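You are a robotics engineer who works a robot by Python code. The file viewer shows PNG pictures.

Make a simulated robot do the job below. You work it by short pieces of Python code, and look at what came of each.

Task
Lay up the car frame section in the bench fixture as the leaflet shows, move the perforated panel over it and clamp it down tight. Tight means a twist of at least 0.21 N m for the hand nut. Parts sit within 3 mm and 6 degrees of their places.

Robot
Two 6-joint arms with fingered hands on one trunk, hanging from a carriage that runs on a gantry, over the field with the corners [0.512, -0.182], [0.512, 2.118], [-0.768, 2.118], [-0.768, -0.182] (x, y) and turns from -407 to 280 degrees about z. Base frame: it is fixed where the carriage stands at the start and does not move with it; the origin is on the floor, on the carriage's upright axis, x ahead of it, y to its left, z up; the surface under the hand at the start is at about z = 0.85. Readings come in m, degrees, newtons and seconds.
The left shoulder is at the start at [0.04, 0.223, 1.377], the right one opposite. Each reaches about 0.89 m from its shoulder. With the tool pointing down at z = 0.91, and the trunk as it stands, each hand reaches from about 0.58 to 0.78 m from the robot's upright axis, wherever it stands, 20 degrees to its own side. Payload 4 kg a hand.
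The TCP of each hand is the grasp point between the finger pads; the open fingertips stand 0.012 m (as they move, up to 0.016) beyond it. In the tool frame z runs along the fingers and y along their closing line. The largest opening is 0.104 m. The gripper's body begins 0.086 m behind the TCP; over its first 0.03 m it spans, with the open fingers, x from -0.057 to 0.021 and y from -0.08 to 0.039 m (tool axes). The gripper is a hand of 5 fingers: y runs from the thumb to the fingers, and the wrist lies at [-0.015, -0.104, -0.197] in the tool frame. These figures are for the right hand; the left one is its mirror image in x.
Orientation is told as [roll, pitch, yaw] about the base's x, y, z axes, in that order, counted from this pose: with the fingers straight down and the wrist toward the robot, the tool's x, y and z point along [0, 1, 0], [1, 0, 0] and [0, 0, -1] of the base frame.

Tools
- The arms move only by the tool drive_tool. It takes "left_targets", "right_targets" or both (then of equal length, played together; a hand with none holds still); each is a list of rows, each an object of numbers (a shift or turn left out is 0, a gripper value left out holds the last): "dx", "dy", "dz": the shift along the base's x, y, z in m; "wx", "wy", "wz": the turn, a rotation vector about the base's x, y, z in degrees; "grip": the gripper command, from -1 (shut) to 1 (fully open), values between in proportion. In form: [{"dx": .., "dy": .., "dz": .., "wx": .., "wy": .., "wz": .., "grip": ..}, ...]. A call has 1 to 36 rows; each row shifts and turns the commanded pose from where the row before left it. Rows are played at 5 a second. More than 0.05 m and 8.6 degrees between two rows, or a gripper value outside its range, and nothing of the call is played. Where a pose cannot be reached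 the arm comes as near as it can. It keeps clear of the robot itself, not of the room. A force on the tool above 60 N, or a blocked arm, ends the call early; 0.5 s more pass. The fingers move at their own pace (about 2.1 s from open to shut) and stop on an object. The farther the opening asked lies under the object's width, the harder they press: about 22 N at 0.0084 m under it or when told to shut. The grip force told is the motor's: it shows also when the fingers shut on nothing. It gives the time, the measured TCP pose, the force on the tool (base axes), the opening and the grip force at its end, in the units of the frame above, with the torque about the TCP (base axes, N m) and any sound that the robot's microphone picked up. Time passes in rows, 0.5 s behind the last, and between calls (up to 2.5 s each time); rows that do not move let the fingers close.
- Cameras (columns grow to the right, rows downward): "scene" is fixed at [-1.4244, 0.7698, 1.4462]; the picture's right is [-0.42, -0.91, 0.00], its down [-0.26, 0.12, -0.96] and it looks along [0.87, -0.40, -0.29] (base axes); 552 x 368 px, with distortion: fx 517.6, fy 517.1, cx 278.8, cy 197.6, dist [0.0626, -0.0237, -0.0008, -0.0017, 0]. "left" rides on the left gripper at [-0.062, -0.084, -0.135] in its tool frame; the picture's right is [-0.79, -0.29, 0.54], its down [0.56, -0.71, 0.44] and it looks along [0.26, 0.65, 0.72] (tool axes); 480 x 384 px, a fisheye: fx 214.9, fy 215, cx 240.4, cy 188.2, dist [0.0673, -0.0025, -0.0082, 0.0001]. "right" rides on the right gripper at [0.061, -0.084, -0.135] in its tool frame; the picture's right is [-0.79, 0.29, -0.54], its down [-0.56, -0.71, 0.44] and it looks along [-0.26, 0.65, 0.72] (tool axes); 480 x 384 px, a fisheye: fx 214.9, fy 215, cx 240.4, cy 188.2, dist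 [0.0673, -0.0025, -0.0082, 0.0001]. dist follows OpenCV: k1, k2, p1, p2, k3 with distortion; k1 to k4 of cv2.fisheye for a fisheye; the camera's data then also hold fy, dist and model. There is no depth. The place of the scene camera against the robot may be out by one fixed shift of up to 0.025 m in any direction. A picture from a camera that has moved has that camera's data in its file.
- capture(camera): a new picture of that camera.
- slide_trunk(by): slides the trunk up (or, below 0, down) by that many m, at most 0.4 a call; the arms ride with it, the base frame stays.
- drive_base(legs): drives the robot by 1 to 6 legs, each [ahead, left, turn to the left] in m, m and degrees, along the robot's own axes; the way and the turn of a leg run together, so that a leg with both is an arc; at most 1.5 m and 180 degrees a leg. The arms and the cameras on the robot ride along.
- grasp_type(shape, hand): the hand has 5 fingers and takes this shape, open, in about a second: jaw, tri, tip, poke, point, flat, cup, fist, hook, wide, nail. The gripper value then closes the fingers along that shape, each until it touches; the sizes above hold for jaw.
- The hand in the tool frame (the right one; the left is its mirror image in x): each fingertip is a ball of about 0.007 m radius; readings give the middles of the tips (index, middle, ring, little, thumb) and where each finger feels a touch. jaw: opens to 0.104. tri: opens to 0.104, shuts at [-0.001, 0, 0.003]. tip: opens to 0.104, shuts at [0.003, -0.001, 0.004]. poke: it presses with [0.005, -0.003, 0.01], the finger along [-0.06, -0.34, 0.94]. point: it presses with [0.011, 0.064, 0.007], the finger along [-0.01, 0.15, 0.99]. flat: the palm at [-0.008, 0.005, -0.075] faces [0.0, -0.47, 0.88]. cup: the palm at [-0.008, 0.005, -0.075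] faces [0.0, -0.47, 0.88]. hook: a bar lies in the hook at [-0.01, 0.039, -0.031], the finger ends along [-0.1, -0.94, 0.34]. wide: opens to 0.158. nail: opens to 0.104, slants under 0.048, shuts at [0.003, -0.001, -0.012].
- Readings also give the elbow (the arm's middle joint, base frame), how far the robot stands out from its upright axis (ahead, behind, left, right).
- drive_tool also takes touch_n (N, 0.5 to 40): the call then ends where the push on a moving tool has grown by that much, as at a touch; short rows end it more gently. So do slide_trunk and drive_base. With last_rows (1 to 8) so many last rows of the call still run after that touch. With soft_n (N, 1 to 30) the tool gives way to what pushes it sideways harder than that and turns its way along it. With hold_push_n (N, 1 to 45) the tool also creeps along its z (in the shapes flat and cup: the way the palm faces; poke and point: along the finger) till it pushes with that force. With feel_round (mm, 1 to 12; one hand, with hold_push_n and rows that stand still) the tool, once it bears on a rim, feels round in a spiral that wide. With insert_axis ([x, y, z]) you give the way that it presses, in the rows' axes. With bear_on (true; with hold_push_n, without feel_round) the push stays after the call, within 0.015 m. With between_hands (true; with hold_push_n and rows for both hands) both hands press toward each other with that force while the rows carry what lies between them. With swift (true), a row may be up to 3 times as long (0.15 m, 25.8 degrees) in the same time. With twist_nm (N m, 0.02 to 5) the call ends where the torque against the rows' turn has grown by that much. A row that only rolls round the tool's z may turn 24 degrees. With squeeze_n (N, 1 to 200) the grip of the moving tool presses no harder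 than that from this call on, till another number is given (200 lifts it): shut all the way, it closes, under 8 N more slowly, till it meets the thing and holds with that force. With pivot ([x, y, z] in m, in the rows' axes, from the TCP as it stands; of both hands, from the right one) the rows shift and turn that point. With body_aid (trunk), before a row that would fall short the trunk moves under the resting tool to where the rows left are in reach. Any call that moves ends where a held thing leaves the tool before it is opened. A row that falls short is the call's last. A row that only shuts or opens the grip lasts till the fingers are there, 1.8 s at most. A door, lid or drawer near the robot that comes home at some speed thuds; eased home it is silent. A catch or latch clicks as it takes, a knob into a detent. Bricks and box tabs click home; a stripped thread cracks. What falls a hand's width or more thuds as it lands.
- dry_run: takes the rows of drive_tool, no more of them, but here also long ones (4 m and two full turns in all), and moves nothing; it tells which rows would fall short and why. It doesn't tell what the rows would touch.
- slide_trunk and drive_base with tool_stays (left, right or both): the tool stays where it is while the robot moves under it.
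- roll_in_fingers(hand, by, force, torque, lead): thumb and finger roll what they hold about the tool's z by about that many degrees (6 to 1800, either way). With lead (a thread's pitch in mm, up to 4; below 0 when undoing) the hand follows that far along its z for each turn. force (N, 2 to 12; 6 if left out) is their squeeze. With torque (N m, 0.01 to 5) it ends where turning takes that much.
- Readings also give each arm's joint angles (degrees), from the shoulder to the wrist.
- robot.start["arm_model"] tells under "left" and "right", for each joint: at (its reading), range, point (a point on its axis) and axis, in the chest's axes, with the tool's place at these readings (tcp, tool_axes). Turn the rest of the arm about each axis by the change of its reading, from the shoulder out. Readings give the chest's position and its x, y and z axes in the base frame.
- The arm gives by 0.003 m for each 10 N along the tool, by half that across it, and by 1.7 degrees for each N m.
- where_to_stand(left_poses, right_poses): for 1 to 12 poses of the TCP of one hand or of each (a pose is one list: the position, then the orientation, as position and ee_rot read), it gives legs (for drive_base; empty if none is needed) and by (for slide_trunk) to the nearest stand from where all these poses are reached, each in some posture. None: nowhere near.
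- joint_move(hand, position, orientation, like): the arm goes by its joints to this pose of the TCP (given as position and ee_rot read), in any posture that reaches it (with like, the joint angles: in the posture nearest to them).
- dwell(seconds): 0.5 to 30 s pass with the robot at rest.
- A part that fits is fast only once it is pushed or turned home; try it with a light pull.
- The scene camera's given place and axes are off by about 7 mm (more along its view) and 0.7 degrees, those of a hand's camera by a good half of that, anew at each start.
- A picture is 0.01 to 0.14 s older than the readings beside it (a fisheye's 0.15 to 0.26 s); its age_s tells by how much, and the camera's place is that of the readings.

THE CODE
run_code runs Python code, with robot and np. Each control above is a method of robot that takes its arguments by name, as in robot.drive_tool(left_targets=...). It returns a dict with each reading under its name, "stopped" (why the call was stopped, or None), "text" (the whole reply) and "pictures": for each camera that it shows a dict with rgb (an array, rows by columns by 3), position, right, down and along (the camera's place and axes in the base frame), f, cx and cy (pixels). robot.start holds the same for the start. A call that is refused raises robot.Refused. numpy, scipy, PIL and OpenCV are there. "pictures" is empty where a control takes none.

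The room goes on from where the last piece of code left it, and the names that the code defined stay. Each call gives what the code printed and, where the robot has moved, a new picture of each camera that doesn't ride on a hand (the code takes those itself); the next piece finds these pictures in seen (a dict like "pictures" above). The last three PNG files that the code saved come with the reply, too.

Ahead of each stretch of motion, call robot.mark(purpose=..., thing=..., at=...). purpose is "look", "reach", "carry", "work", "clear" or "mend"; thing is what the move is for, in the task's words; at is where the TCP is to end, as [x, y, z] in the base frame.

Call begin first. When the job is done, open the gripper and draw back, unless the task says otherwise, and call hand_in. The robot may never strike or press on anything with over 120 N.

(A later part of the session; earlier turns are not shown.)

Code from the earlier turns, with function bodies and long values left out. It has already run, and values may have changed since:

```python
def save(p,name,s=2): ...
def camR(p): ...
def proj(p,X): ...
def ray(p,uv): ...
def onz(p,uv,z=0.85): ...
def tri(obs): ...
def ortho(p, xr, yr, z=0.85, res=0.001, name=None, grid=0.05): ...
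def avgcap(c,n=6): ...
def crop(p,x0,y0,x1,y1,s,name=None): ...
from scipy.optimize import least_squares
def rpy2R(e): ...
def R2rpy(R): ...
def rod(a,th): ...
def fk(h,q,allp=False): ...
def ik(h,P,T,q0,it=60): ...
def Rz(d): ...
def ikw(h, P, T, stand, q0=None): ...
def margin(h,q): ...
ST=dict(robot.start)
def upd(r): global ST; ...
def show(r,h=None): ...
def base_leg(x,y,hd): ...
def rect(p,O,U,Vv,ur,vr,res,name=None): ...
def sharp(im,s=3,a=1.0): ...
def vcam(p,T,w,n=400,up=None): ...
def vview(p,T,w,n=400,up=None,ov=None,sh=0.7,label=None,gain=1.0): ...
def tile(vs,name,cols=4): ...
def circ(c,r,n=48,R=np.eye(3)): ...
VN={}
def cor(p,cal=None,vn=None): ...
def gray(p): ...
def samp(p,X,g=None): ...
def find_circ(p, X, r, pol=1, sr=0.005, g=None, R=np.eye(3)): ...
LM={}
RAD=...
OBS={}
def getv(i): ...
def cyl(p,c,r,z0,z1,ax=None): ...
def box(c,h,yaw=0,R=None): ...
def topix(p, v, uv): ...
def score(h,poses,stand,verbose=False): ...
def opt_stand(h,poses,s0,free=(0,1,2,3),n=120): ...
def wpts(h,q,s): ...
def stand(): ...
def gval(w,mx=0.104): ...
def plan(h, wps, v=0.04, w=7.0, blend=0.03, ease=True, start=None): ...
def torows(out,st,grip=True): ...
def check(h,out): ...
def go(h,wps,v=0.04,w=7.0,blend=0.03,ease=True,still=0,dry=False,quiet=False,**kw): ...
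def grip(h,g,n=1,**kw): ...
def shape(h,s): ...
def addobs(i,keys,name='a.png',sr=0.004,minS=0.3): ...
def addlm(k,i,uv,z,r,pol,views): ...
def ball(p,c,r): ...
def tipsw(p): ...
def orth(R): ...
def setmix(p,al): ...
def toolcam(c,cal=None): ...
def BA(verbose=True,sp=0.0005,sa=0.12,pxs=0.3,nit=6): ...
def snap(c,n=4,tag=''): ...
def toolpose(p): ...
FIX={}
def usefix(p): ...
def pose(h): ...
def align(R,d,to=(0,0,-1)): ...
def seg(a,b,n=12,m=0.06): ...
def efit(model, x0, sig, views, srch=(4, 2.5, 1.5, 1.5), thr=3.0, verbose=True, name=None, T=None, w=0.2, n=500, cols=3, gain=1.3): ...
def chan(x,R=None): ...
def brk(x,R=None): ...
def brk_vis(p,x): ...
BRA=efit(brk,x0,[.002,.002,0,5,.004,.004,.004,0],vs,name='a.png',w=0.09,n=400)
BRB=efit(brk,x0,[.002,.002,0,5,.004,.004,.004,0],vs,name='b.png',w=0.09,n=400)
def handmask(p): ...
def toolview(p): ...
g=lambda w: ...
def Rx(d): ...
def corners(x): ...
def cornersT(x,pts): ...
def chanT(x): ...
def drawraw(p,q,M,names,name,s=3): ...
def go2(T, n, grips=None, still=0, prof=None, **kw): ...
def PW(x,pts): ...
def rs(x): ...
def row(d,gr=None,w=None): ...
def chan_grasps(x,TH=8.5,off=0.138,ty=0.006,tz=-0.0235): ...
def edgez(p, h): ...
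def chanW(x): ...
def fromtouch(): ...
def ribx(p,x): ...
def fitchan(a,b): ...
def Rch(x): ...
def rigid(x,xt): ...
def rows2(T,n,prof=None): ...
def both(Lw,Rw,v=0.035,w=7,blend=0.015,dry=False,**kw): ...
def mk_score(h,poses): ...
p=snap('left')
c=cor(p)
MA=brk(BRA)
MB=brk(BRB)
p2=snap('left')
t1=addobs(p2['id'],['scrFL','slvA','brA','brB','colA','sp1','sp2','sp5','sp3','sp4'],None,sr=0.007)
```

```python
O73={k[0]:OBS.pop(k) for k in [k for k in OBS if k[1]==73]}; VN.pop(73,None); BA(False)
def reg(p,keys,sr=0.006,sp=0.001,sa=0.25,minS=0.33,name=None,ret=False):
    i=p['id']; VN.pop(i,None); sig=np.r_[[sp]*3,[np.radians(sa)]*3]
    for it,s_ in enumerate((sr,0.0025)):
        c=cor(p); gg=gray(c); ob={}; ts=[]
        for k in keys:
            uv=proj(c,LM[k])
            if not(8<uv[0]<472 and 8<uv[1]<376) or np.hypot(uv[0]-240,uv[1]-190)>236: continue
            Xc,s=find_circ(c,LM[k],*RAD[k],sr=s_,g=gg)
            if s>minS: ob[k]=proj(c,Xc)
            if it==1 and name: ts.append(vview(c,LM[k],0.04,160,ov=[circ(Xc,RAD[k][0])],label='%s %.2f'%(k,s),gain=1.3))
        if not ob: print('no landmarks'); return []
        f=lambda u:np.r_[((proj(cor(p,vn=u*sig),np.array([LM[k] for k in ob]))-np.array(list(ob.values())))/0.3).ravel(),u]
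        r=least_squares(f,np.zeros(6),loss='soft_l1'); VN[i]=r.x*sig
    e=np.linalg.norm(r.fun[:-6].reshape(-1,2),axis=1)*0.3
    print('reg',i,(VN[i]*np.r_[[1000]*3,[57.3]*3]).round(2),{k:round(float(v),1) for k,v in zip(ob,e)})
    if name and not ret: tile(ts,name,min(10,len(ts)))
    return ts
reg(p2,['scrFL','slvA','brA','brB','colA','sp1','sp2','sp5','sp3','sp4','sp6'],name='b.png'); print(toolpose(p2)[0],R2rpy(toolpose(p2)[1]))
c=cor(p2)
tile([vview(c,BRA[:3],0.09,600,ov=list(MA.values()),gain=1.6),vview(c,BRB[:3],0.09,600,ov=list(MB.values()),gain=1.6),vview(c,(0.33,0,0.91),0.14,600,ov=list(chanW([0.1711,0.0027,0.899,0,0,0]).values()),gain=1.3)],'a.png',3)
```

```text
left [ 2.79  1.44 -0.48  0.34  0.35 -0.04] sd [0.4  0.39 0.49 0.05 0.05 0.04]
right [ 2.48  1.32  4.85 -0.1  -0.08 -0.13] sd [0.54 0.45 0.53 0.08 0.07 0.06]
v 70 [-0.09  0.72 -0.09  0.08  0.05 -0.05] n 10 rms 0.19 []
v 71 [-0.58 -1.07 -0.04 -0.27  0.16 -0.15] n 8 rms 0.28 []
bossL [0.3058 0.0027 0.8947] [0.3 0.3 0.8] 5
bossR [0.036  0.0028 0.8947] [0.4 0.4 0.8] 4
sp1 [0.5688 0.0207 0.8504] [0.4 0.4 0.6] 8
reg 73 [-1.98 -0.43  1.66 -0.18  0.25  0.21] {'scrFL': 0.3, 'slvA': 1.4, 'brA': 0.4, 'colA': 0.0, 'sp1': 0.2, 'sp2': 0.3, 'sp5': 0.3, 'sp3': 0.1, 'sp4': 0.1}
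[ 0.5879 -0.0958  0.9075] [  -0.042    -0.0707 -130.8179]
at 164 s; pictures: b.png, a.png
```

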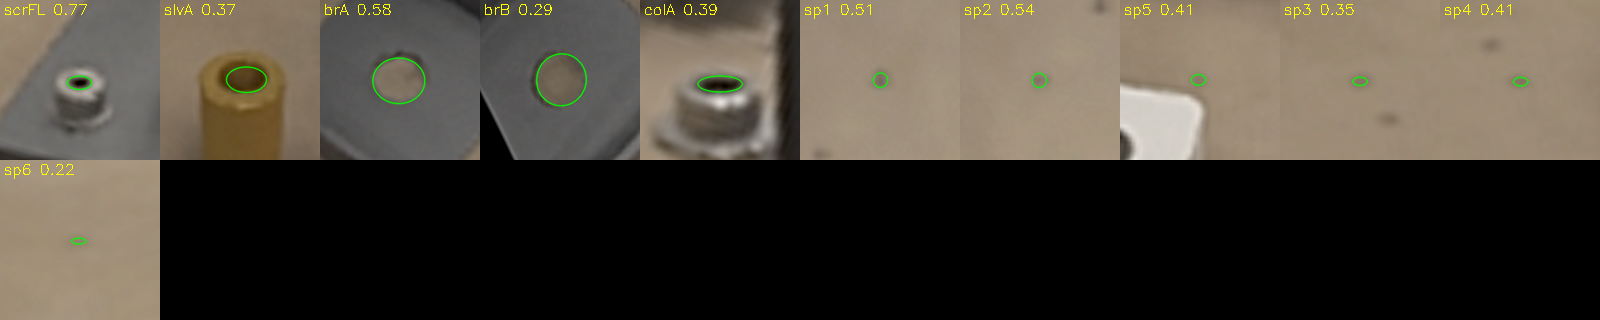

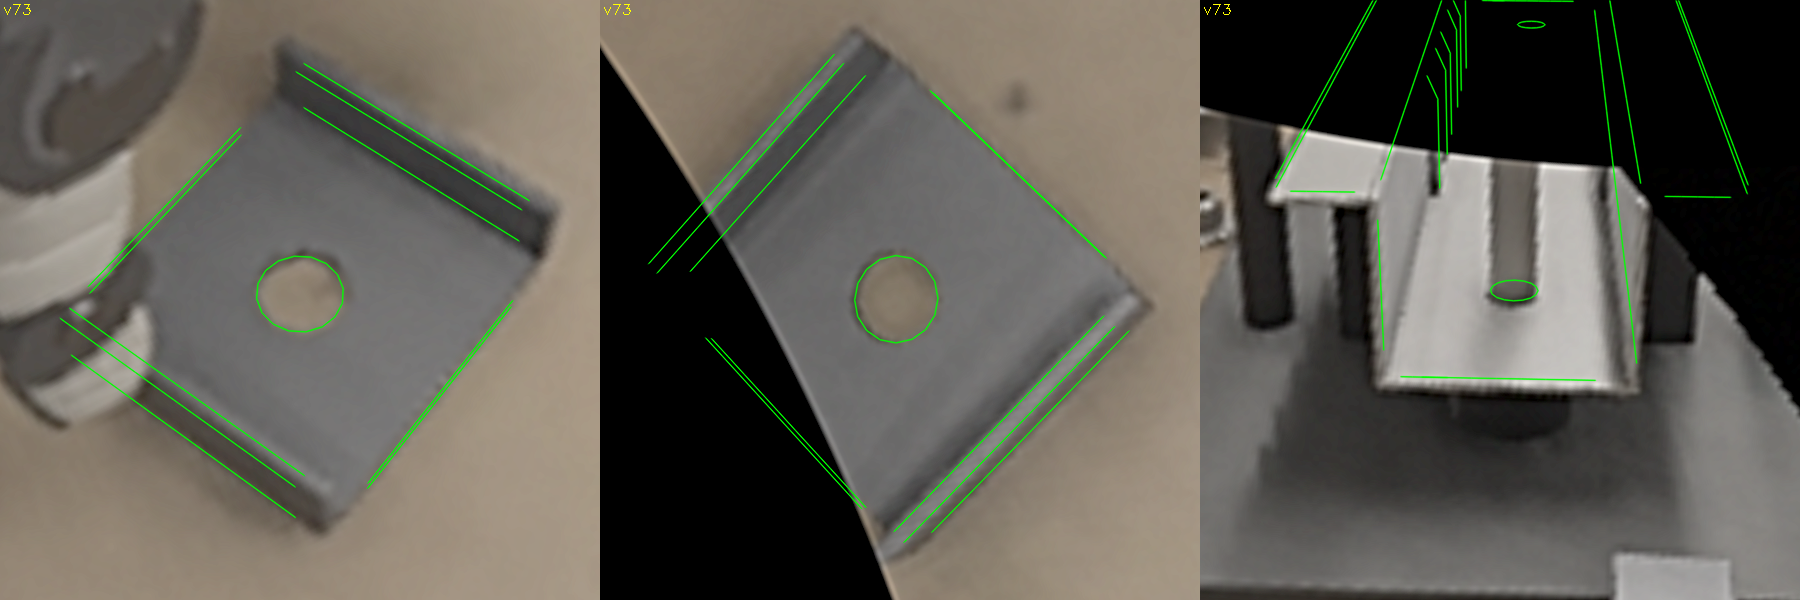

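```python
FIX.pop('left',None)
r=go('left',[((0.5907,-0.0955,0.8628),-131.3,gval(0.072))],v=0.025)
r=grip('left',-1,n=2,squeeze_n=15)
print(r['text'][-900:])
```

```text
check: rows 3 margin 47 err 0.0000 maxx 0.67 elbow z 1.20 wrist 45 [ 18.  31.   0.  49.  60. -45. -50.]
stopped: None; time_s: 165.6; robot x, y, heading: [0.3507, 0.5873, -117.5]; chest position: [0.3518, 0.5867, 1.4746]; left_position: [0.5891, -0.096, 0.8637]; left_ee_rot: [0.1, -0.3, -131.1]; left_force: [0.0, 0.8, 1.1]; left_wrist_torque: [0.01, -0.01, -0.02]; left_finger_gap: 0.0709; left_grip_force: 0.0; left_joint angles: [17.3, 31.4, 0.0, 50.6, 59.9, -44.6, -49.1]
  + left joints allow a turn about the tool's z of [10.0, -120.0]
stopped: None; time_s: 167.4; robot x, y, heading: [0.3507, 0.5873, -117.5]; chest position: [0.3519, 0.5868, 1.4746]; left_position: [0.5893, -0.0957, 0.8635]; left_ee_rot: [0.0, -0.3, -131.0]; left_force: [0.3, -0.5, -0.6]; left_wrist_torque: [0.0, -0.02, 0.04]; left_finger_gap: 0.0495; left_grip_force: 15.0; left_joint angles: [17.3, 31.4, 0.0, 50.6, 59.9, -44.6, -49.1]
  + left_mean force [0.04, -0.03, 0.2]
  + left_touch [[-0.0076, 0.0263, 0.004], [0.0101, 0.0259, 0.0042], None, None, [0.001, -0.0313, 0.0029]]
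  + right_mean force [0.0, -0.07, 0.04]
  + left joints allow a turn about the tool's z of [10.0, -120.0]
tips [[-0.0076, 0.0297, 0.0038], [0.0095, 0.0297, 0.0035], [0.0259, -0.0062, -0.0619], [0.0423, -0.0091, -0.0672], [0.0013, -0.0362, 0.0026]]
[17.3, 31.4, 0.0, 50.6, 59.9, -44.6, -49.1]
left_elbow: [0.6368, 0.2618, 1.2035]
right_position: [-0.1707, 0.1789, 1.1378]
right_ee_rot: [0.0, 0.3, -117.8]
right_force: [0.3, 0.4, -0.5]
right_mean force: [0.0, -0.07, 0.04]
right_wrist_torque: [0.05, -0.01, 0.0]
right_finger_gap: 0.1286
right_grip_force: 0.1
right_shape: wide
right_fingertips: [[0.0115, 0.0701, -0.0044], [-0.0103, 0.0714, -0.003], [-0.0322, 0.0711, -0.0066], [-0.0566, 0.063, -0.0241], [0.001, -0.0718, -0.0036]]
right_joint angles: [28.4, 0.3, 0.0, 96.3, 0.2, -88.0, 0.0]
right_elbow: [0.0459, 0.4869, 1.1849]
left joints allow a turn about the tool's z of: [10.0, -120.0]
trunk travel left (down, up): [-0.647, 0.153]
robot x, y, heading: [0.3507, 0.5873, -117.5]
stands out: [0.69, 0.094, 0.618, 0.337]
chest position: [0.3519, 0.5868, 1.4746]
chest axes: [[-0.464, -0.8858, 0.0], [0.8858, -0.464, -0.0001], [0.0, -0.0001, 1.0]]
at 167 s; pictures: scene
```

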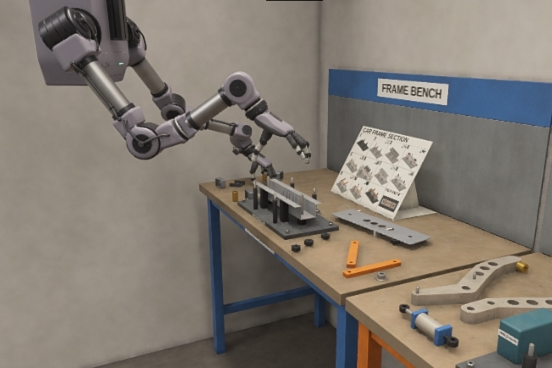

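```python
p=snap('left'); print(p['id']); save(p,'a.png')
reg(p,['scrFL','slvA','brB','colA','sp1','sp2','sp5','sp3','sp4','sp6'],name='b.png'); print(toolpose(p)[0],R2rpy(toolpose(p)[1]))
```

```text
74
reg 74 [-0.13 -0.23 -0.21 -0.17  0.08 -0.05] {'scrFL': 0.2, 'slvA': 1.9, 'sp1': 0.2, 'sp2': 0.4, 'sp3': 0.2, 'sp4': 0.2}
[ 0.5889 -0.0951  0.8634] [   0.1111   -0.4334 -131.036 ]
at 167 s; pictures: a.png, b.png
```

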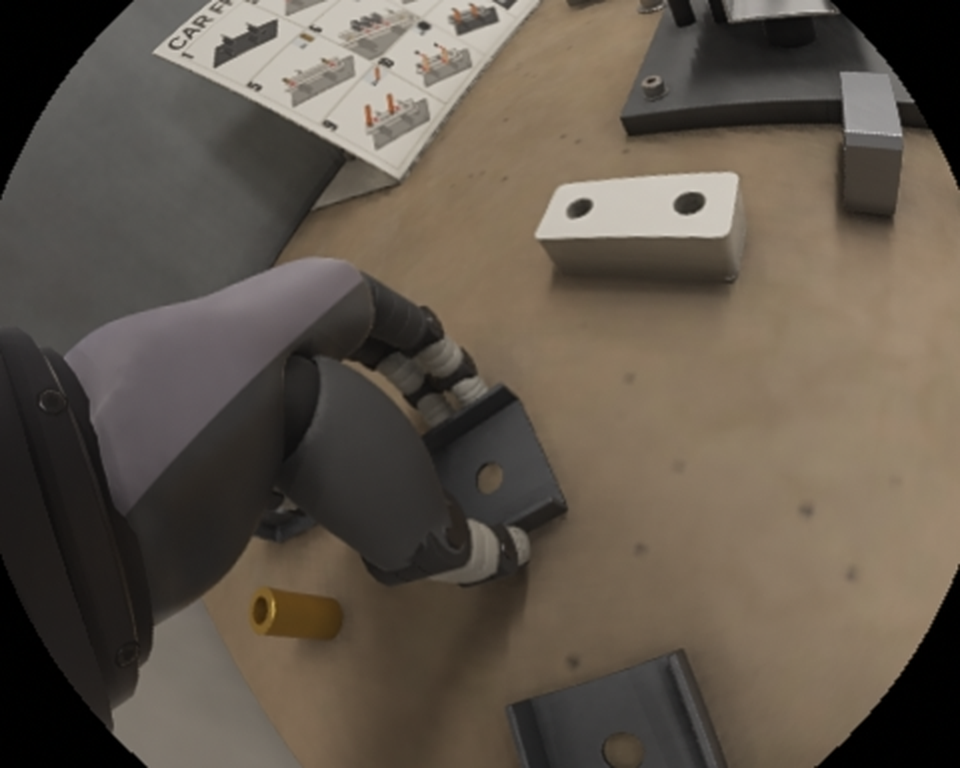

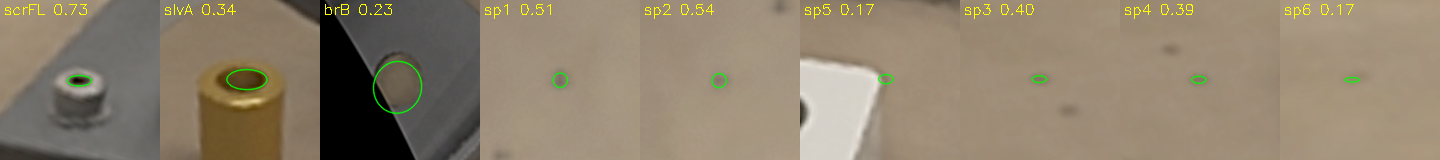

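```python
c=cor(p); tp,tR=toolpose(p)
Xc,s=find_circ(c,LM['brA'],*RAD['brA'],sr=0.006); print(Xc,s,RAD['brA'])
x=efit(brk,[Xc[0],Xc[1],0.8506,-41,0.050,0.056,0.014,0.002],[.001,.001,0,3,.001,.001,.002,0],[(dict(c,mask=np.zeros((384,480),bool)),['hole','topom','endtm'])],srch=(2,1.5),name='a.png',w=0.09,n=700,gain=1.8)
M=brk(x); tile([vview(c,x[:3],0.09,800,ov=list(M.values()),gain=1.8)],'b.png',1)
holeT=tR.T@(Xc-tp); print(holeT)
```

```text
[ 0.5921 -0.0943  0.8511] 0.5042977333068848 (0.0065, -1)
fit [  0.5919  -0.0937   0.8506 -41.8234   0.0512   0.0562   0.0157   0.002 ] n 34 med px 0.17
[ 0.0019 -0.0028  0.0122]
at 167 s; pictures: a.png, b.png
```

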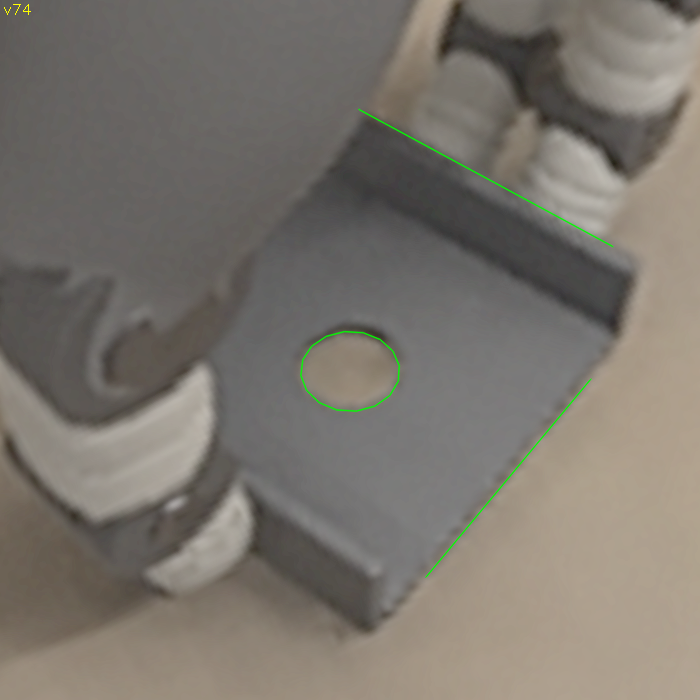

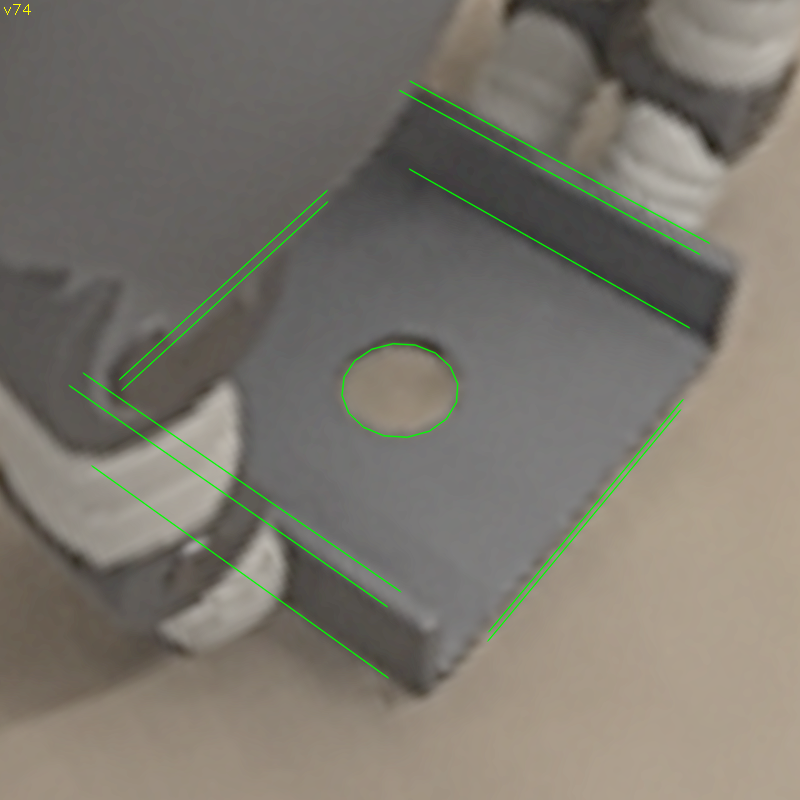

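```python
PINL=np.array([0.3058,0.0027]); PINR=np.array([0.0361,0.0027])
def tcp_for(hT,xy,z,R): return np.array([xy[0],xy[1],z])-R@np.array(hT)
Rt=rpy2R([0,0,-179.2]); T=tcp_for(holeT,PINL,0.981,Rt); print(T)
robot.mark(purpose="carry", thing="first U-bracket", at=[float(T[0]),float(T[1]),0.912])
r=go('left',[((0.587,-0.094,0.915),None,None),((0.44,-0.04,1.005),-160,None),(T+[0.01,0,0.012],-178,None),(T,Rt,None)],v=0.04,w=6,blend=0.03,still=1)
p=snap('left'); print(p['id']); save(p,'a.png')
```

```text
[0.3029 0.0045 0.9932]
check: rows 11 margin 28 err 0.0000 maxx 0.67 elbow z 1.16 wrist 46 [ 21.   7.   0.  86.  39. -87. -58.]
stopped: None; time_s: 170.2; robot x, y, heading: [0.3507, 0.5873, -117.5]; chest position: [0.352, 0.5867, 1.4746]; left_position: [0.305, 0.0051, 0.9921]; left_ee_rot: [0.1, -0.1, -179.2]; left_force: [0.1, 0.9, -1.2]; left_wrist_torque: [-0.01, 0.03, 0.0]; left_finger_gap: 0.0495; left_grip_force: 14.4; left_joint angles: [20.3, 7.3, 0.0, 85.8, 39.3, -87.2, -58.3]
  + left_touch [[-0.0088, 0.0265, 0.0045], [0.01, 0.0254, 0.0042], None, None, [0.0, -0.0308, 0.0027]]
  + left joints allow a turn about the tool's z of [80.0, -70.0]
75
at 170 s; pictures: scene, a.png
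```

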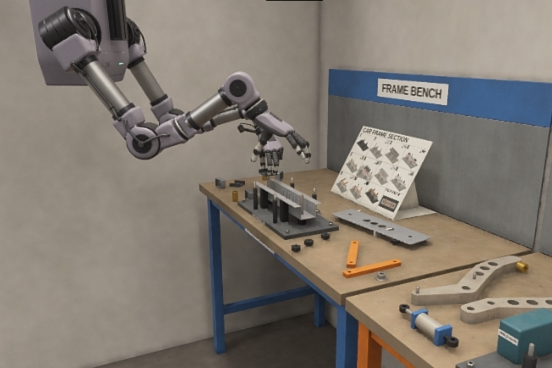

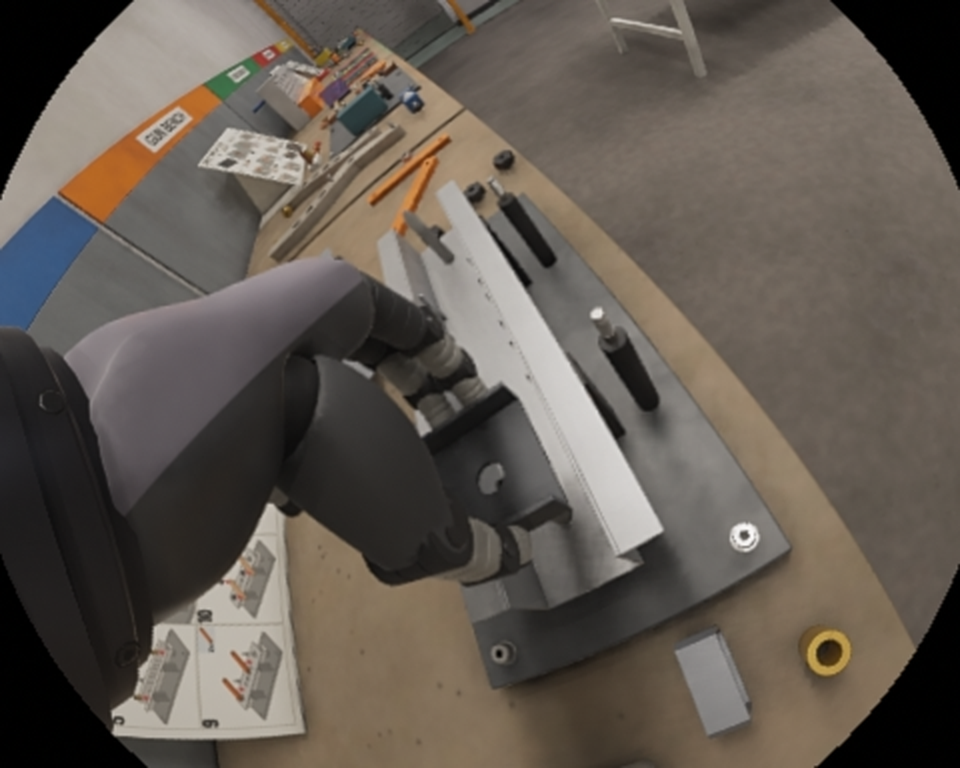

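```python
reg(p,['scrFL','scrNL','stNL','stNR','slvB','sp3','sp4','sp5','nut3','nut2'],name='b.png'); usefix(p)
c=cor(p); tp,tR=pose('left')
H=tp+tR@holeT
Xc,s=find_circ(c,H,*RAD['brA'],sr=0.004); print(H,Xc,s)
yawb=R2rpy(tR)[2]+90-0.8
M=brk([H[0],H[1],H[2]-0.0006,yawb,0.051,0.056,0.0155,0.002])
pinov=[(k,(255,0,0)) for k in cyl(c,PINL,0.0055,0.901,0.96)+[circ([*PINL,0.971],0.0025)]]
tile([vview(c,H,0.09,700,ov=list(M.values())+pinov,gain=1.8),vview(c,H,0.04,700,ov=[circ(H,0.0065),(circ([*PINL,0.971],0.0025),(255,0,0))],gain=1.8)],'a.png',2)
```

```text
reg 75 [-0.72  0.18 -0.51 -0.03 -0.08 -0.12] {'scrFL': 0.1, 'scrNL': 0.3, 'stNL': 0.1, 'stNR': 0.3, 'slvB': 0.2, 'sp3': 0.1, 'sp4': 0.0, 'sp5': 0.2, 'nut3': 0.1, 'nut2': 0.1}
true pose [0.3039 0.0054 0.9917] [   0.1637    0.0633 -179.3134] read [0.305, 0.0051, 0.9921] [0.1, -0.1, -179.2]
[0.3068 0.0036 0.9795] [0.3068 0.0042 0.9795] 0.5369500517845154
at 170 s; pictures: b.png, a.png
```

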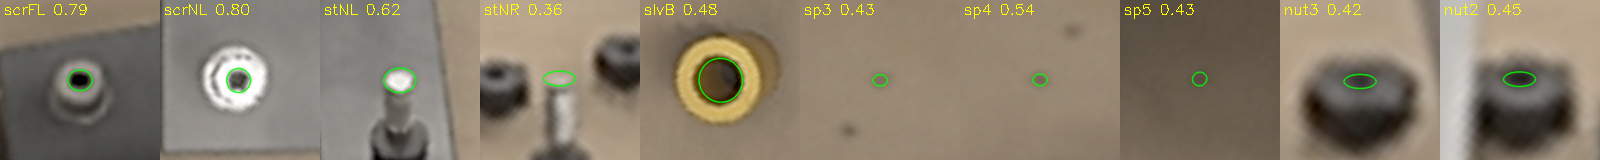

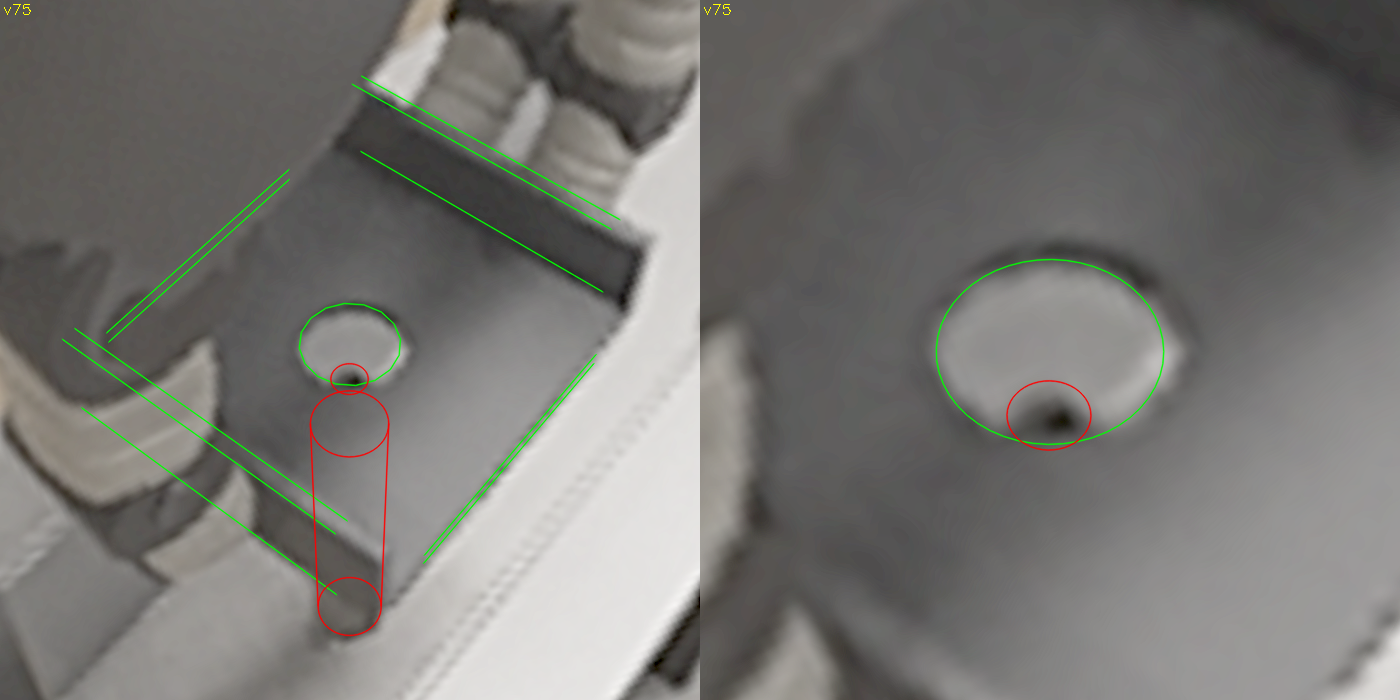

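```python
holeT=tR.T@(Xc-tp); print(holeT)
Rt=rpy2R([0,0,-179.2]); T1=tcp_for(holeT,PINL,0.973,Rt); T2=tcp_for(holeT,PINL,0.9000,Rt)
r=go('left',[(T1,Rt,None),(T2,Rt,None)],v=0.005,w=6,blend=0.002,touch_n=6)
p=snap('left'); print(p['id']); save(p,'a.png')
```

```text
[ 0.0013 -0.0028  0.0122]
check: rows 18 margin 28 err 0.0000 maxx 0.53 elbow z 1.17 wrist 76 [ 22.   6.   0.  69.  40. -76. -68.]
stopped: stopped in row 18 (left hand): the force on the tool changed by as much as was asked; the commanded pose now lies on the row's line, as far along as the tool got; time_s: 174.7; robot x, y, heading: [0.3507, 0.5873, -117.5]; chest position: [0.3519, 0.5867, 1.4746]; left_position: [0.3034, 0.0039, 0.9151]; left_ee_rot: [0.2, -0.2, -179.2]; left_force: [1.2, 1.2, 1.6]; left_wrist_torque: [-0.03, 0.06, 0.0]; left_finger_gap: 0.0495; left_grip_force: 15.3; left_joint angles: [21.6, 6.2, 0.0, 70.3, 39.5, -76.0, -67.3]
  + left_touch [[-0.0075, 0.0253, 0.0043], [0.0105, 0.0251, 0.0035], [0.0265, 0.0167, -0.0286], None, [0.0003, -0.0319, 0.0027]]
  + left joints allow a turn about the tool's z of [40.0, -90.0]
  + stopped in row 18 (left hand) the force on the tool changed by as much as was asked; the commanded pose now lies on the row's line, as far along as the tool got
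76
at 175 s; pictures: scene, a.png
```

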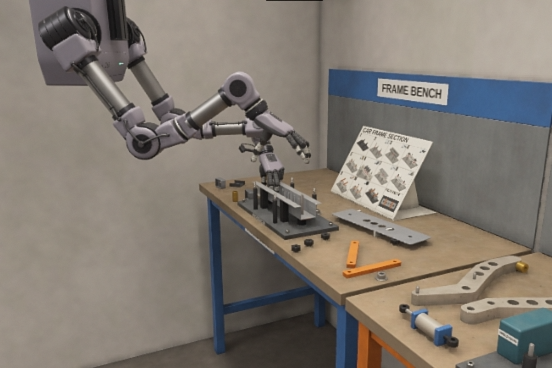

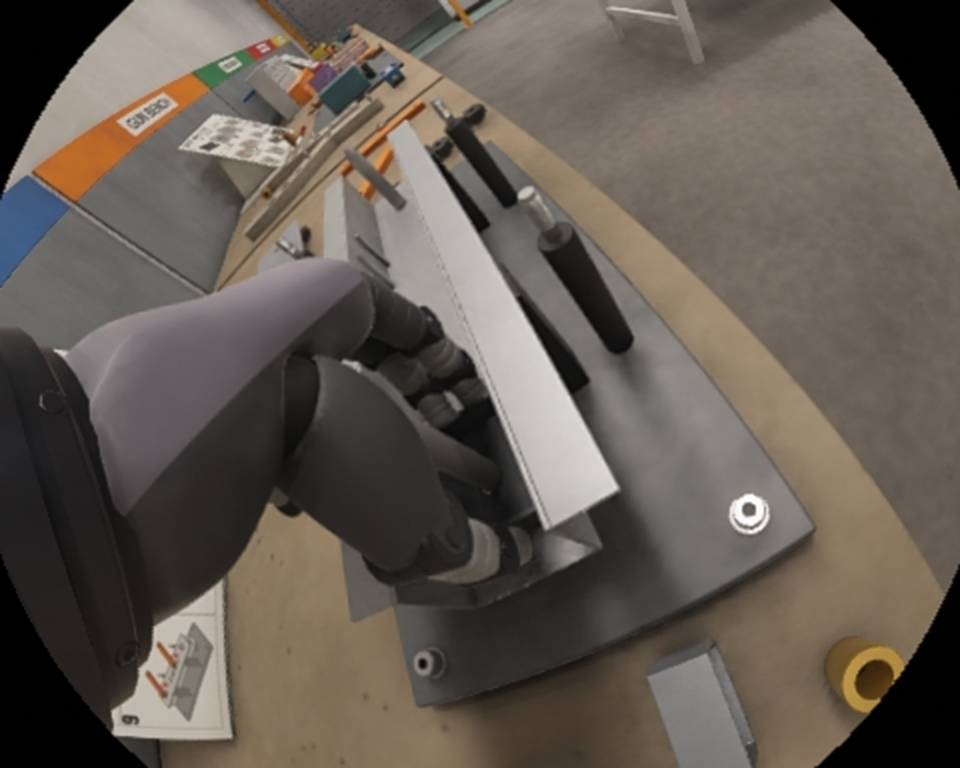

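```python
print(stand())
PB=[(0.6579,-0.0033,0.863,-45),(0.6579,-0.0033,0.92,-45)]
PR=[(0.0335,0.004,0.915,-180),(0.0335,0.004,1.0,-180)]
for s in (stand(),(0.327,0.643,-112,1.43),(0.327,0.643,-112,1.475),(0.323,0.615,-139,1.494),(0.323,0.615,-139,1.475)):
    print(s); mk_score('left',PB+PR)(s,True)
s=opt_stand('left',PB,stand(),free=(0,1,2))
```

```text
[0.3519, 0.5867, np.float64(-117.64645875412847), 1.4746]
[0.3519, 0.5867, np.float64(-117.64645875412847), 1.4746]
(0.6579, -0.0033, 0.863, -45) 41.1 [ -4.  22.   0.  72. -16. -59.  83.] elbow [0.64 0.38 1.15]
(0.6579, -0.0033, 0.92, -45) 32.5 [ -7.  26.   0.  86. -11. -70.  81.] elbow [0.67 0.38 1.17]
(0.0335, 0.004, 0.915, -180) -56.2 [ 60. -15.   0.   2.  25. -40. -63.] elbow [0.31 0.22 1.33]
(0.0335, 0.004, 1.0, -180) -43.3 [ 58. -17.   0.  19.  23. -55. -59.] elbow [0.31 0.23 1.33]
(0.327, 0.643, -112, 1.43)
(0.6579, -0.0033, 0.863, -45) 43.7 [ 11.  21.   0.  64. -14. -60.  71.] elbow [0.6  0.39 1.12]
(0.6579, -0.0033, 0.92, -45) 40.5 [  9.  24.   0.  77. -10. -71.  68.] elbow [0.62 0.4  1.13]
(0.0335, 0.004, 0.915, -180) -60.7 [ 50. -17.   0.  31.  18. -59. -59.] elbow [0.33 0.31 1.24]
(0.0335, 0.004, 1.0, -180) -52.3 [ 71. -17.   0.   2.  26. -53. -62.] elbow [0.31 0.26 1.35]
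(0.327, 0.643, -112, 1.475)
(0.6579, -0.0033, 0.863, -45) 30.7 [ 15.  19.   0.  51. -19. -51.  75.] elbow [0.58 0.38 1.17]
(0.6579, -0.0033, 0.92, -45) 43.0 [ 11.  22.   0.  67. -13. -63.  70.] elbow [0.61 0.39 1.17]
(0.0335, 0.004, 0.915, -180) -69.3 [ 47. -16.   0.  31.  16. -56. -58.] elbow [0.33 0.31 1.27]
(0.0335, 0.004, 1.0, -180) -58.3 [ 68. -16.   0.   2.  25. -49. -63.] elbow [0.31 0.26 1.38]
(0.323, 0.615, -139, 1.494)
(0.6579, -0.0033, 0.863, -45) 24.3 [-31.  41.   0.  71.   1. -49. 112.] elbow [0.67 0.32 1.25]
(0.6579, -0.0033, 0.92, -45) 13.0 [-43.  52.   0.  86.   8. -54. 121.] elbow [0.71 0.3  1.32]
(0.0335, 0.004, 0.915, -180) 21.0 [ 37.   7.   0.  41.  38. -55. -60.] elbow [0.3  0.24 1.24]
(0.0335, 0.004, 1.0, -180) 30.5 [ 31.   8.   0.  66.  34. -71. -47.] elbow [0.32 0.25 1.22]
(0.323, 0.615, -139, 1.475)
(0.6579, -0.0033, 0.863, -45) 21.1 [-35.  44.   0.  76.   3. -51. 114.] elbow [0.68 0.32 1.25]
(0.6579, -0.0033, 0.92, -45) -74.0 [-66.  94.   0.  97.  10. -42. 172.] elbow [0.64 0.14 1.46]
(0.0335, 0.004, 0.915, -180) 28.6 [ 34.   7.   0.  49.  36. -59. -56.] elbow [0.3  0.24 1.21]
(0.0335, 0.004, 1.0, -180) 30.8 [ 31.   9.   0.  69.  33. -74. -45.] elbow [0.32 0.25 1.2 ]
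stand [   0.3491    0.6152 -114.1468    1.4746]
(0.6579, -0.0033, 0.863, -45) 42.2 [  6.  19.   0.  62. -18. -56.  78.] elbow [0.61 0.38 1.16]
(0.6579, -0.0033, 0.92, -45) 42.7 [  3.  22.   0.  77. -13. -67.  74.] elbow [0.64 0.39 1.16]
at 175 s; pictures: none, as the robot has not moved
```

```python
robot.mark(purpose="clear", thing="first U-bracket", at=[0.3034,0.004,1.0])
FIX.pop('left',None)
r=grip('left',gval(0.066),n=1)
p0,R0=pose('left')
robot.mark(purpose="reach", thing="second U-bracket", at=[0.6579,-0.0033,0.863])
r=go('left',[((p0[0],p0[1],1.005),None,None),((0.42,0.0,1.02),-140,gval(0.074)),((0.62,0.0,0.96),-60,gval(0.076)),((0.6579,-0.0033,0.905),-45,gval(0.076))],v=0.04,w=8,blend=0.015,still=1)
p=snap('left'); print(p['id']); save(p,'a.png')
```

```text
stopped: None; time_s: 176.2; robot x, y, heading: [0.3507, 0.5873, -117.5]; chest position: [0.352, 0.5865, 1.4746]; left_position: [0.3028, 0.0027, 0.9168]; left_ee_rot: [0.2, -0.2, -179.1]; left_force: [0.8, 0.0, 4.3]; left_wrist_torque: [-0.14, 0.15, 0.03]; left_finger_gap: 0.0666; left_grip_force: 0.0; left_joint angles: [21.5, 6.2, 0.0, 70.5, 39.5, -76.1, -67.2]
  + left_mean force [0.64, 0.43, 1.37]
  + left_touch [None, None, [0.0291, 0.0252, -0.0271], None, None]
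  + right_mean force [0.07, 0.0, -0.05]
  + left joints allow a turn about the tool's z of [40.0, -90.0]
tips [[-0.0091, 0.0391, 0.0036], [0.0098, 0.0398, 0.0047], [0.0258, -0.008, -0.0528], [0.0408, -0.0088, -0.0632], [-0.0008, -0.0424, 0.003]]
check: rows 20 margin 28 err 0.0000 maxx 0.68 elbow z 1.15 wrist 63 [ -6.  25.   0.  82. -12. -67.  81.]
stopped: None; time_s: 180.7; robot x, y, heading: [0.3507, 0.5873, -117.5]; chest position: [0.352, 0.5867, 1.4746]; left_position: [0.661, -0.0016, 0.9025]; left_ee_rot: [-0.3, 0.3, -45.3]; left_force: [-1.3, 0.4, -0.4]; left_wrist_torque: [0.02, 0.01, -0.01]; left_finger_gap: 0.0757; left_grip_force: 0.1; left_joint angles: [-6.9, 25.5, 0.0, 82.8, -11.2, -66.6, 81.6]
  + left joints allow a turn about the tool's z of [160.0, -110.0]
77
at 181 s; pictures: scene, a.png
```

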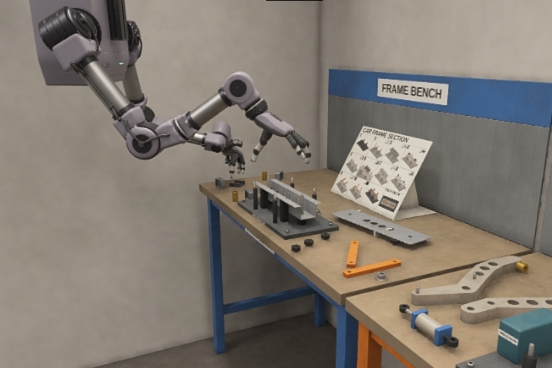

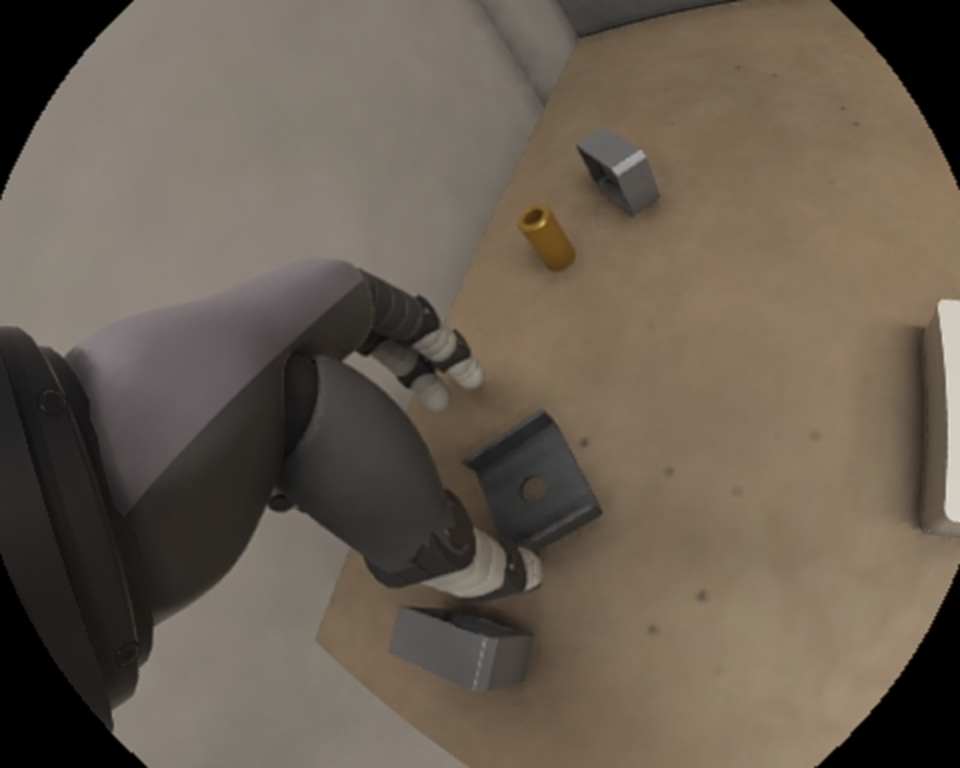

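```python
reg(p,['brB','slvA','sp1','sp2','sp7'],name='b.png'); usefix(p); c=cor(p)
tile([vview(c,BRB[:3],0.09,600,ov=list(MB.values()),gain=1.6),vview(c,(0.665,0.075,0.87),0.09,600,gain=1.6),vview(c,(0.67,-0.2,0.87),0.09,600,gain=1.6)],'a.png',3)
```

```text
reg 77 [-2.72 -0.13  1.12 -0.09  0.02 -0.32] {'brB': 0.3, 'sp1': 0.1, 'sp2': 0.3, 'sp7': 0.1}
true pose [ 0.6569 -0.0019  0.904 ] [ -0.3801   0.237  -45.5713] read [0.661, -0.0016, 0.9025] [-0.3, 0.3, -45.3]
at 181 s; pictures: b.png, a.png
```

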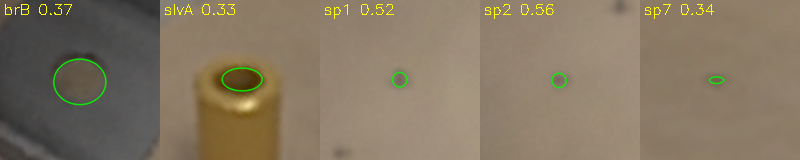

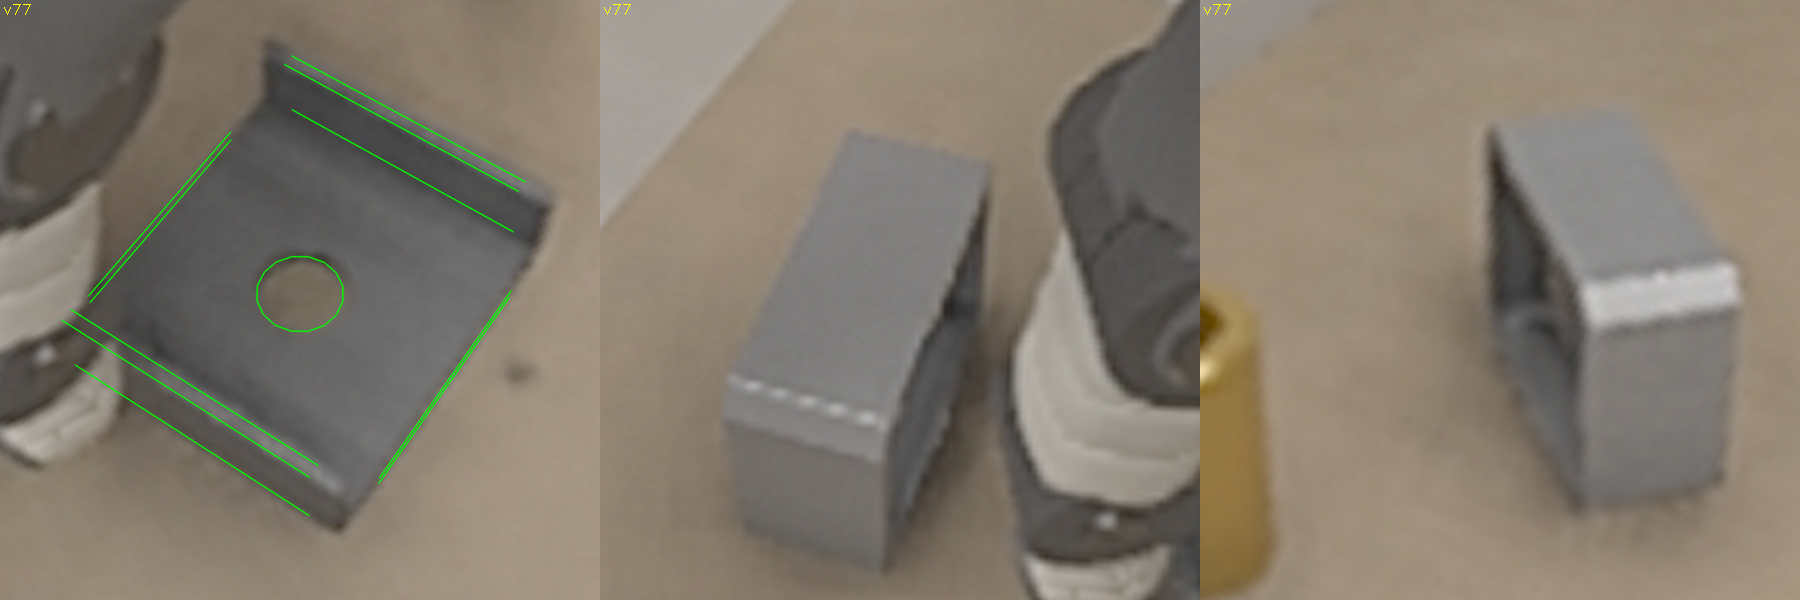

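```python
FIX['left']=(np.array(ST['left_position']),np.array([0.6582,-0.0018,0.9035]),rpy2R([-0.3,0.25,-45.4]))
r=go('left',[((0.6579,-0.0033,0.8628),-45,gval(0.072))],v=0.025)
r=grip('left',-1,n=2,squeeze_n=15)
p=snap('left'); print(p['id']); save(p,'a.png')
reg(p,['slvA','sp1','sp2','sp7'],name='b.png'); print(toolpose(p)[0],R2rpy(toolpose(p)[1]))
```

```text
check: rows 3 margin 45 err 0.0000 maxx 0.66 elbow z 1.15 wrist 59 [ -4.  22.   0.  72. -16. -59.  83.]
stopped: None; time_s: 181.6; robot x, y, heading: [0.3507, 0.5873, -117.5]; chest position: [0.3519, 0.5867, 1.4746]; left_position: [0.6593, -0.0045, 0.8624]; left_ee_rot: [-0.2, -0.2, -44.9]; left_force: [0.0, -1.5, 0.8]; left_wrist_torque: [-0.02, 0.03, -0.03]; left_finger_gap: 0.0723; left_grip_force: 0.0; left_joint angles: [-3.4, 22.2, 0.0, 71.8, -16.1, -59.3, 83.3]
  + left joints allow a turn about the tool's z of [130.0, -80.0]
stopped: None; time_s: 183.5; robot x, y, heading: [0.3507, 0.5873, -117.5]; chest position: [0.3519, 0.5867, 1.4746]; left_position: [0.6594, -0.004, 0.8622]; left_ee_rot: [-0.2, -0.2, -44.9]; left_force: [0.5, -1.0, 1.0]; left_wrist_torque: [0.0, 0.03, 0.01]; left_finger_gap: 0.0505; left_grip_force: 15.5; left_joint angles: [-3.5, 22.2, 0.0, 71.9, -16.1, -59.3, 83.4]
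  + left_mean force [0.02, -0.22, 0.36]
  + left_touch [[-0.0084, 0.0281, 0.0038], [0.0103, 0.0283, 0.0041], None, None, [0.0, -0.0296, 0.0029]]
  + right_mean force [-0.06, 0.14, -0.03]
  + left joints allow a turn about the tool's z of [130.0, -80.0]
tips [[-0.0078, 0.0322, 0.0038], [0.0104, 0.0314, 0.0042], [0.0258, -0.0064, -0.0625], [0.0424, -0.0089, -0.0665], [0.0001, -0.0345, 0.0029]]
78
reg 78 [-0.89  0.37 -0.57 -0.03 -0.03  0.01] {'sp1': 0.2, 'sp2': 0.2}
[ 0.6576 -0.0041  0.8614] [ -0.1302  -0.2004 -44.835 ]
at 184 s; pictures: scene, a.png, b.png
```

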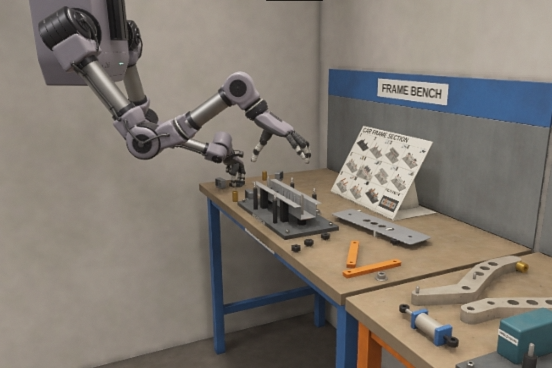

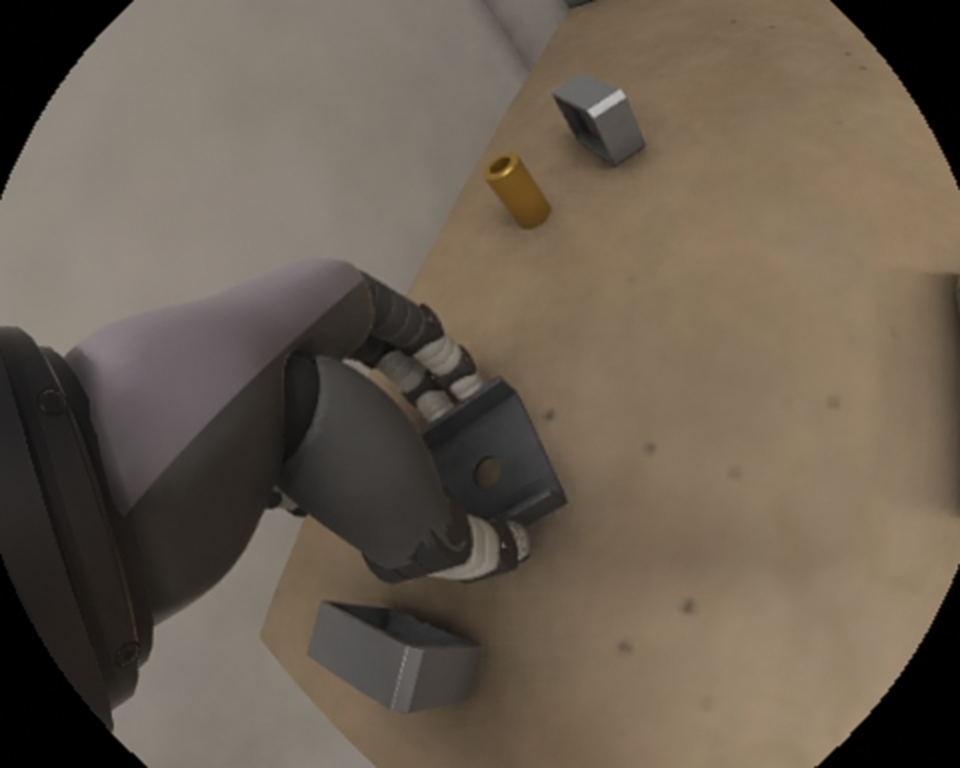

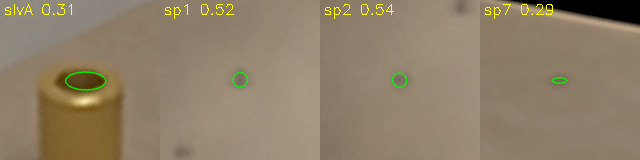

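```python
c=cor(p); tp,tR=toolpose(p)
Xc,s=find_circ(c,LM['brB'],*RAD['brB'],sr=0.004); print(Xc,s)
x=efit(brk,[Xc[0],Xc[1],0.8506,45,0.051,0.056,0.0155,0.002],[.001,.001,0,3,.0005,.0005,.001,0],[(dict(c,mask=np.zeros((384,480),bool)),['hole','topom','endtm'])],srch=(2,1.5))
M=brk(x); tile([vview(c,x[:3],0.09,800,ov=list(M.values()),gain=1.8)],'b.png',1)
holeT=tR.T@(np.array([x[0],x[1],0.8512])-tp); print(holeT, 'rel yaw',x[3]-90-R2rpy(tR)[2])
PS=[(0.434,0.09,0.885,-100),(0.0345,0.0027,0.93,-140)]
mk_score('left',PR+PS)((0.323,0.615,-139,1.475),True)
s=opt_stand('left',PR+PS,(0.323,0.615,-139,1.4746),free=(0,1,2))
```

```text
[ 0.6568 -0.0029  0.8512] 0.26723921298980713
fit [ 0.6576 -0.0035  0.8506 45.0869  0.0514  0.0559  0.015   0.002 ] n 32 med px 0.11
[ 0.0005 -0.0005  0.0102] rel yaw -0.07800945748314092
(0.0335, 0.004, 0.915, -180) 28.6 [ 34.   7.   0.  49.  36. -59. -56.] elbow [0.3  0.24 1.21]
(0.0335, 0.004, 1.0, -180) 30.8 [ 31.   9.   0.  69.  33. -74. -45.] elbow [0.32 0.25 1.2 ]
(0.434, 0.09, 0.885, -100) 29.9 [-36.  27.   0. 101. -14. -42.  69.] elbow [0.66 0.4  1.21]
(0.0345, 0.0027, 0.93, -140) 18.7 [ 24.   0.   0.  63.   1. -50.  -2.] elbow [0.31 0.31 1.17]
stand [   0.2846    0.6457 -139.9338    1.4746]
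(0.0335, 0.004, 0.915, -180) 29.0 [ 33.  14.   0.  49.  43. -61. -59.] elbow [0.29 0.25 1.21]
(0.0335, 0.004, 1.0, -180) 38.7 [ 29.  16.   0.  70.  40. -74. -47.] elbow [0.31 0.26 1.2 ]
(0.434, 0.09, 0.885, -100) 26.0 [-40.  36.   0.  96. -12. -36.  78.] elbow [0.65 0.39 1.24]
(0.0345, 0.0027, 0.93, -140) 28.5 [ 22.   7.   0.  66.   9. -51.  -4.] elbow [0.3  0.32 1.17]
at 184 s; pictures: b.png
```

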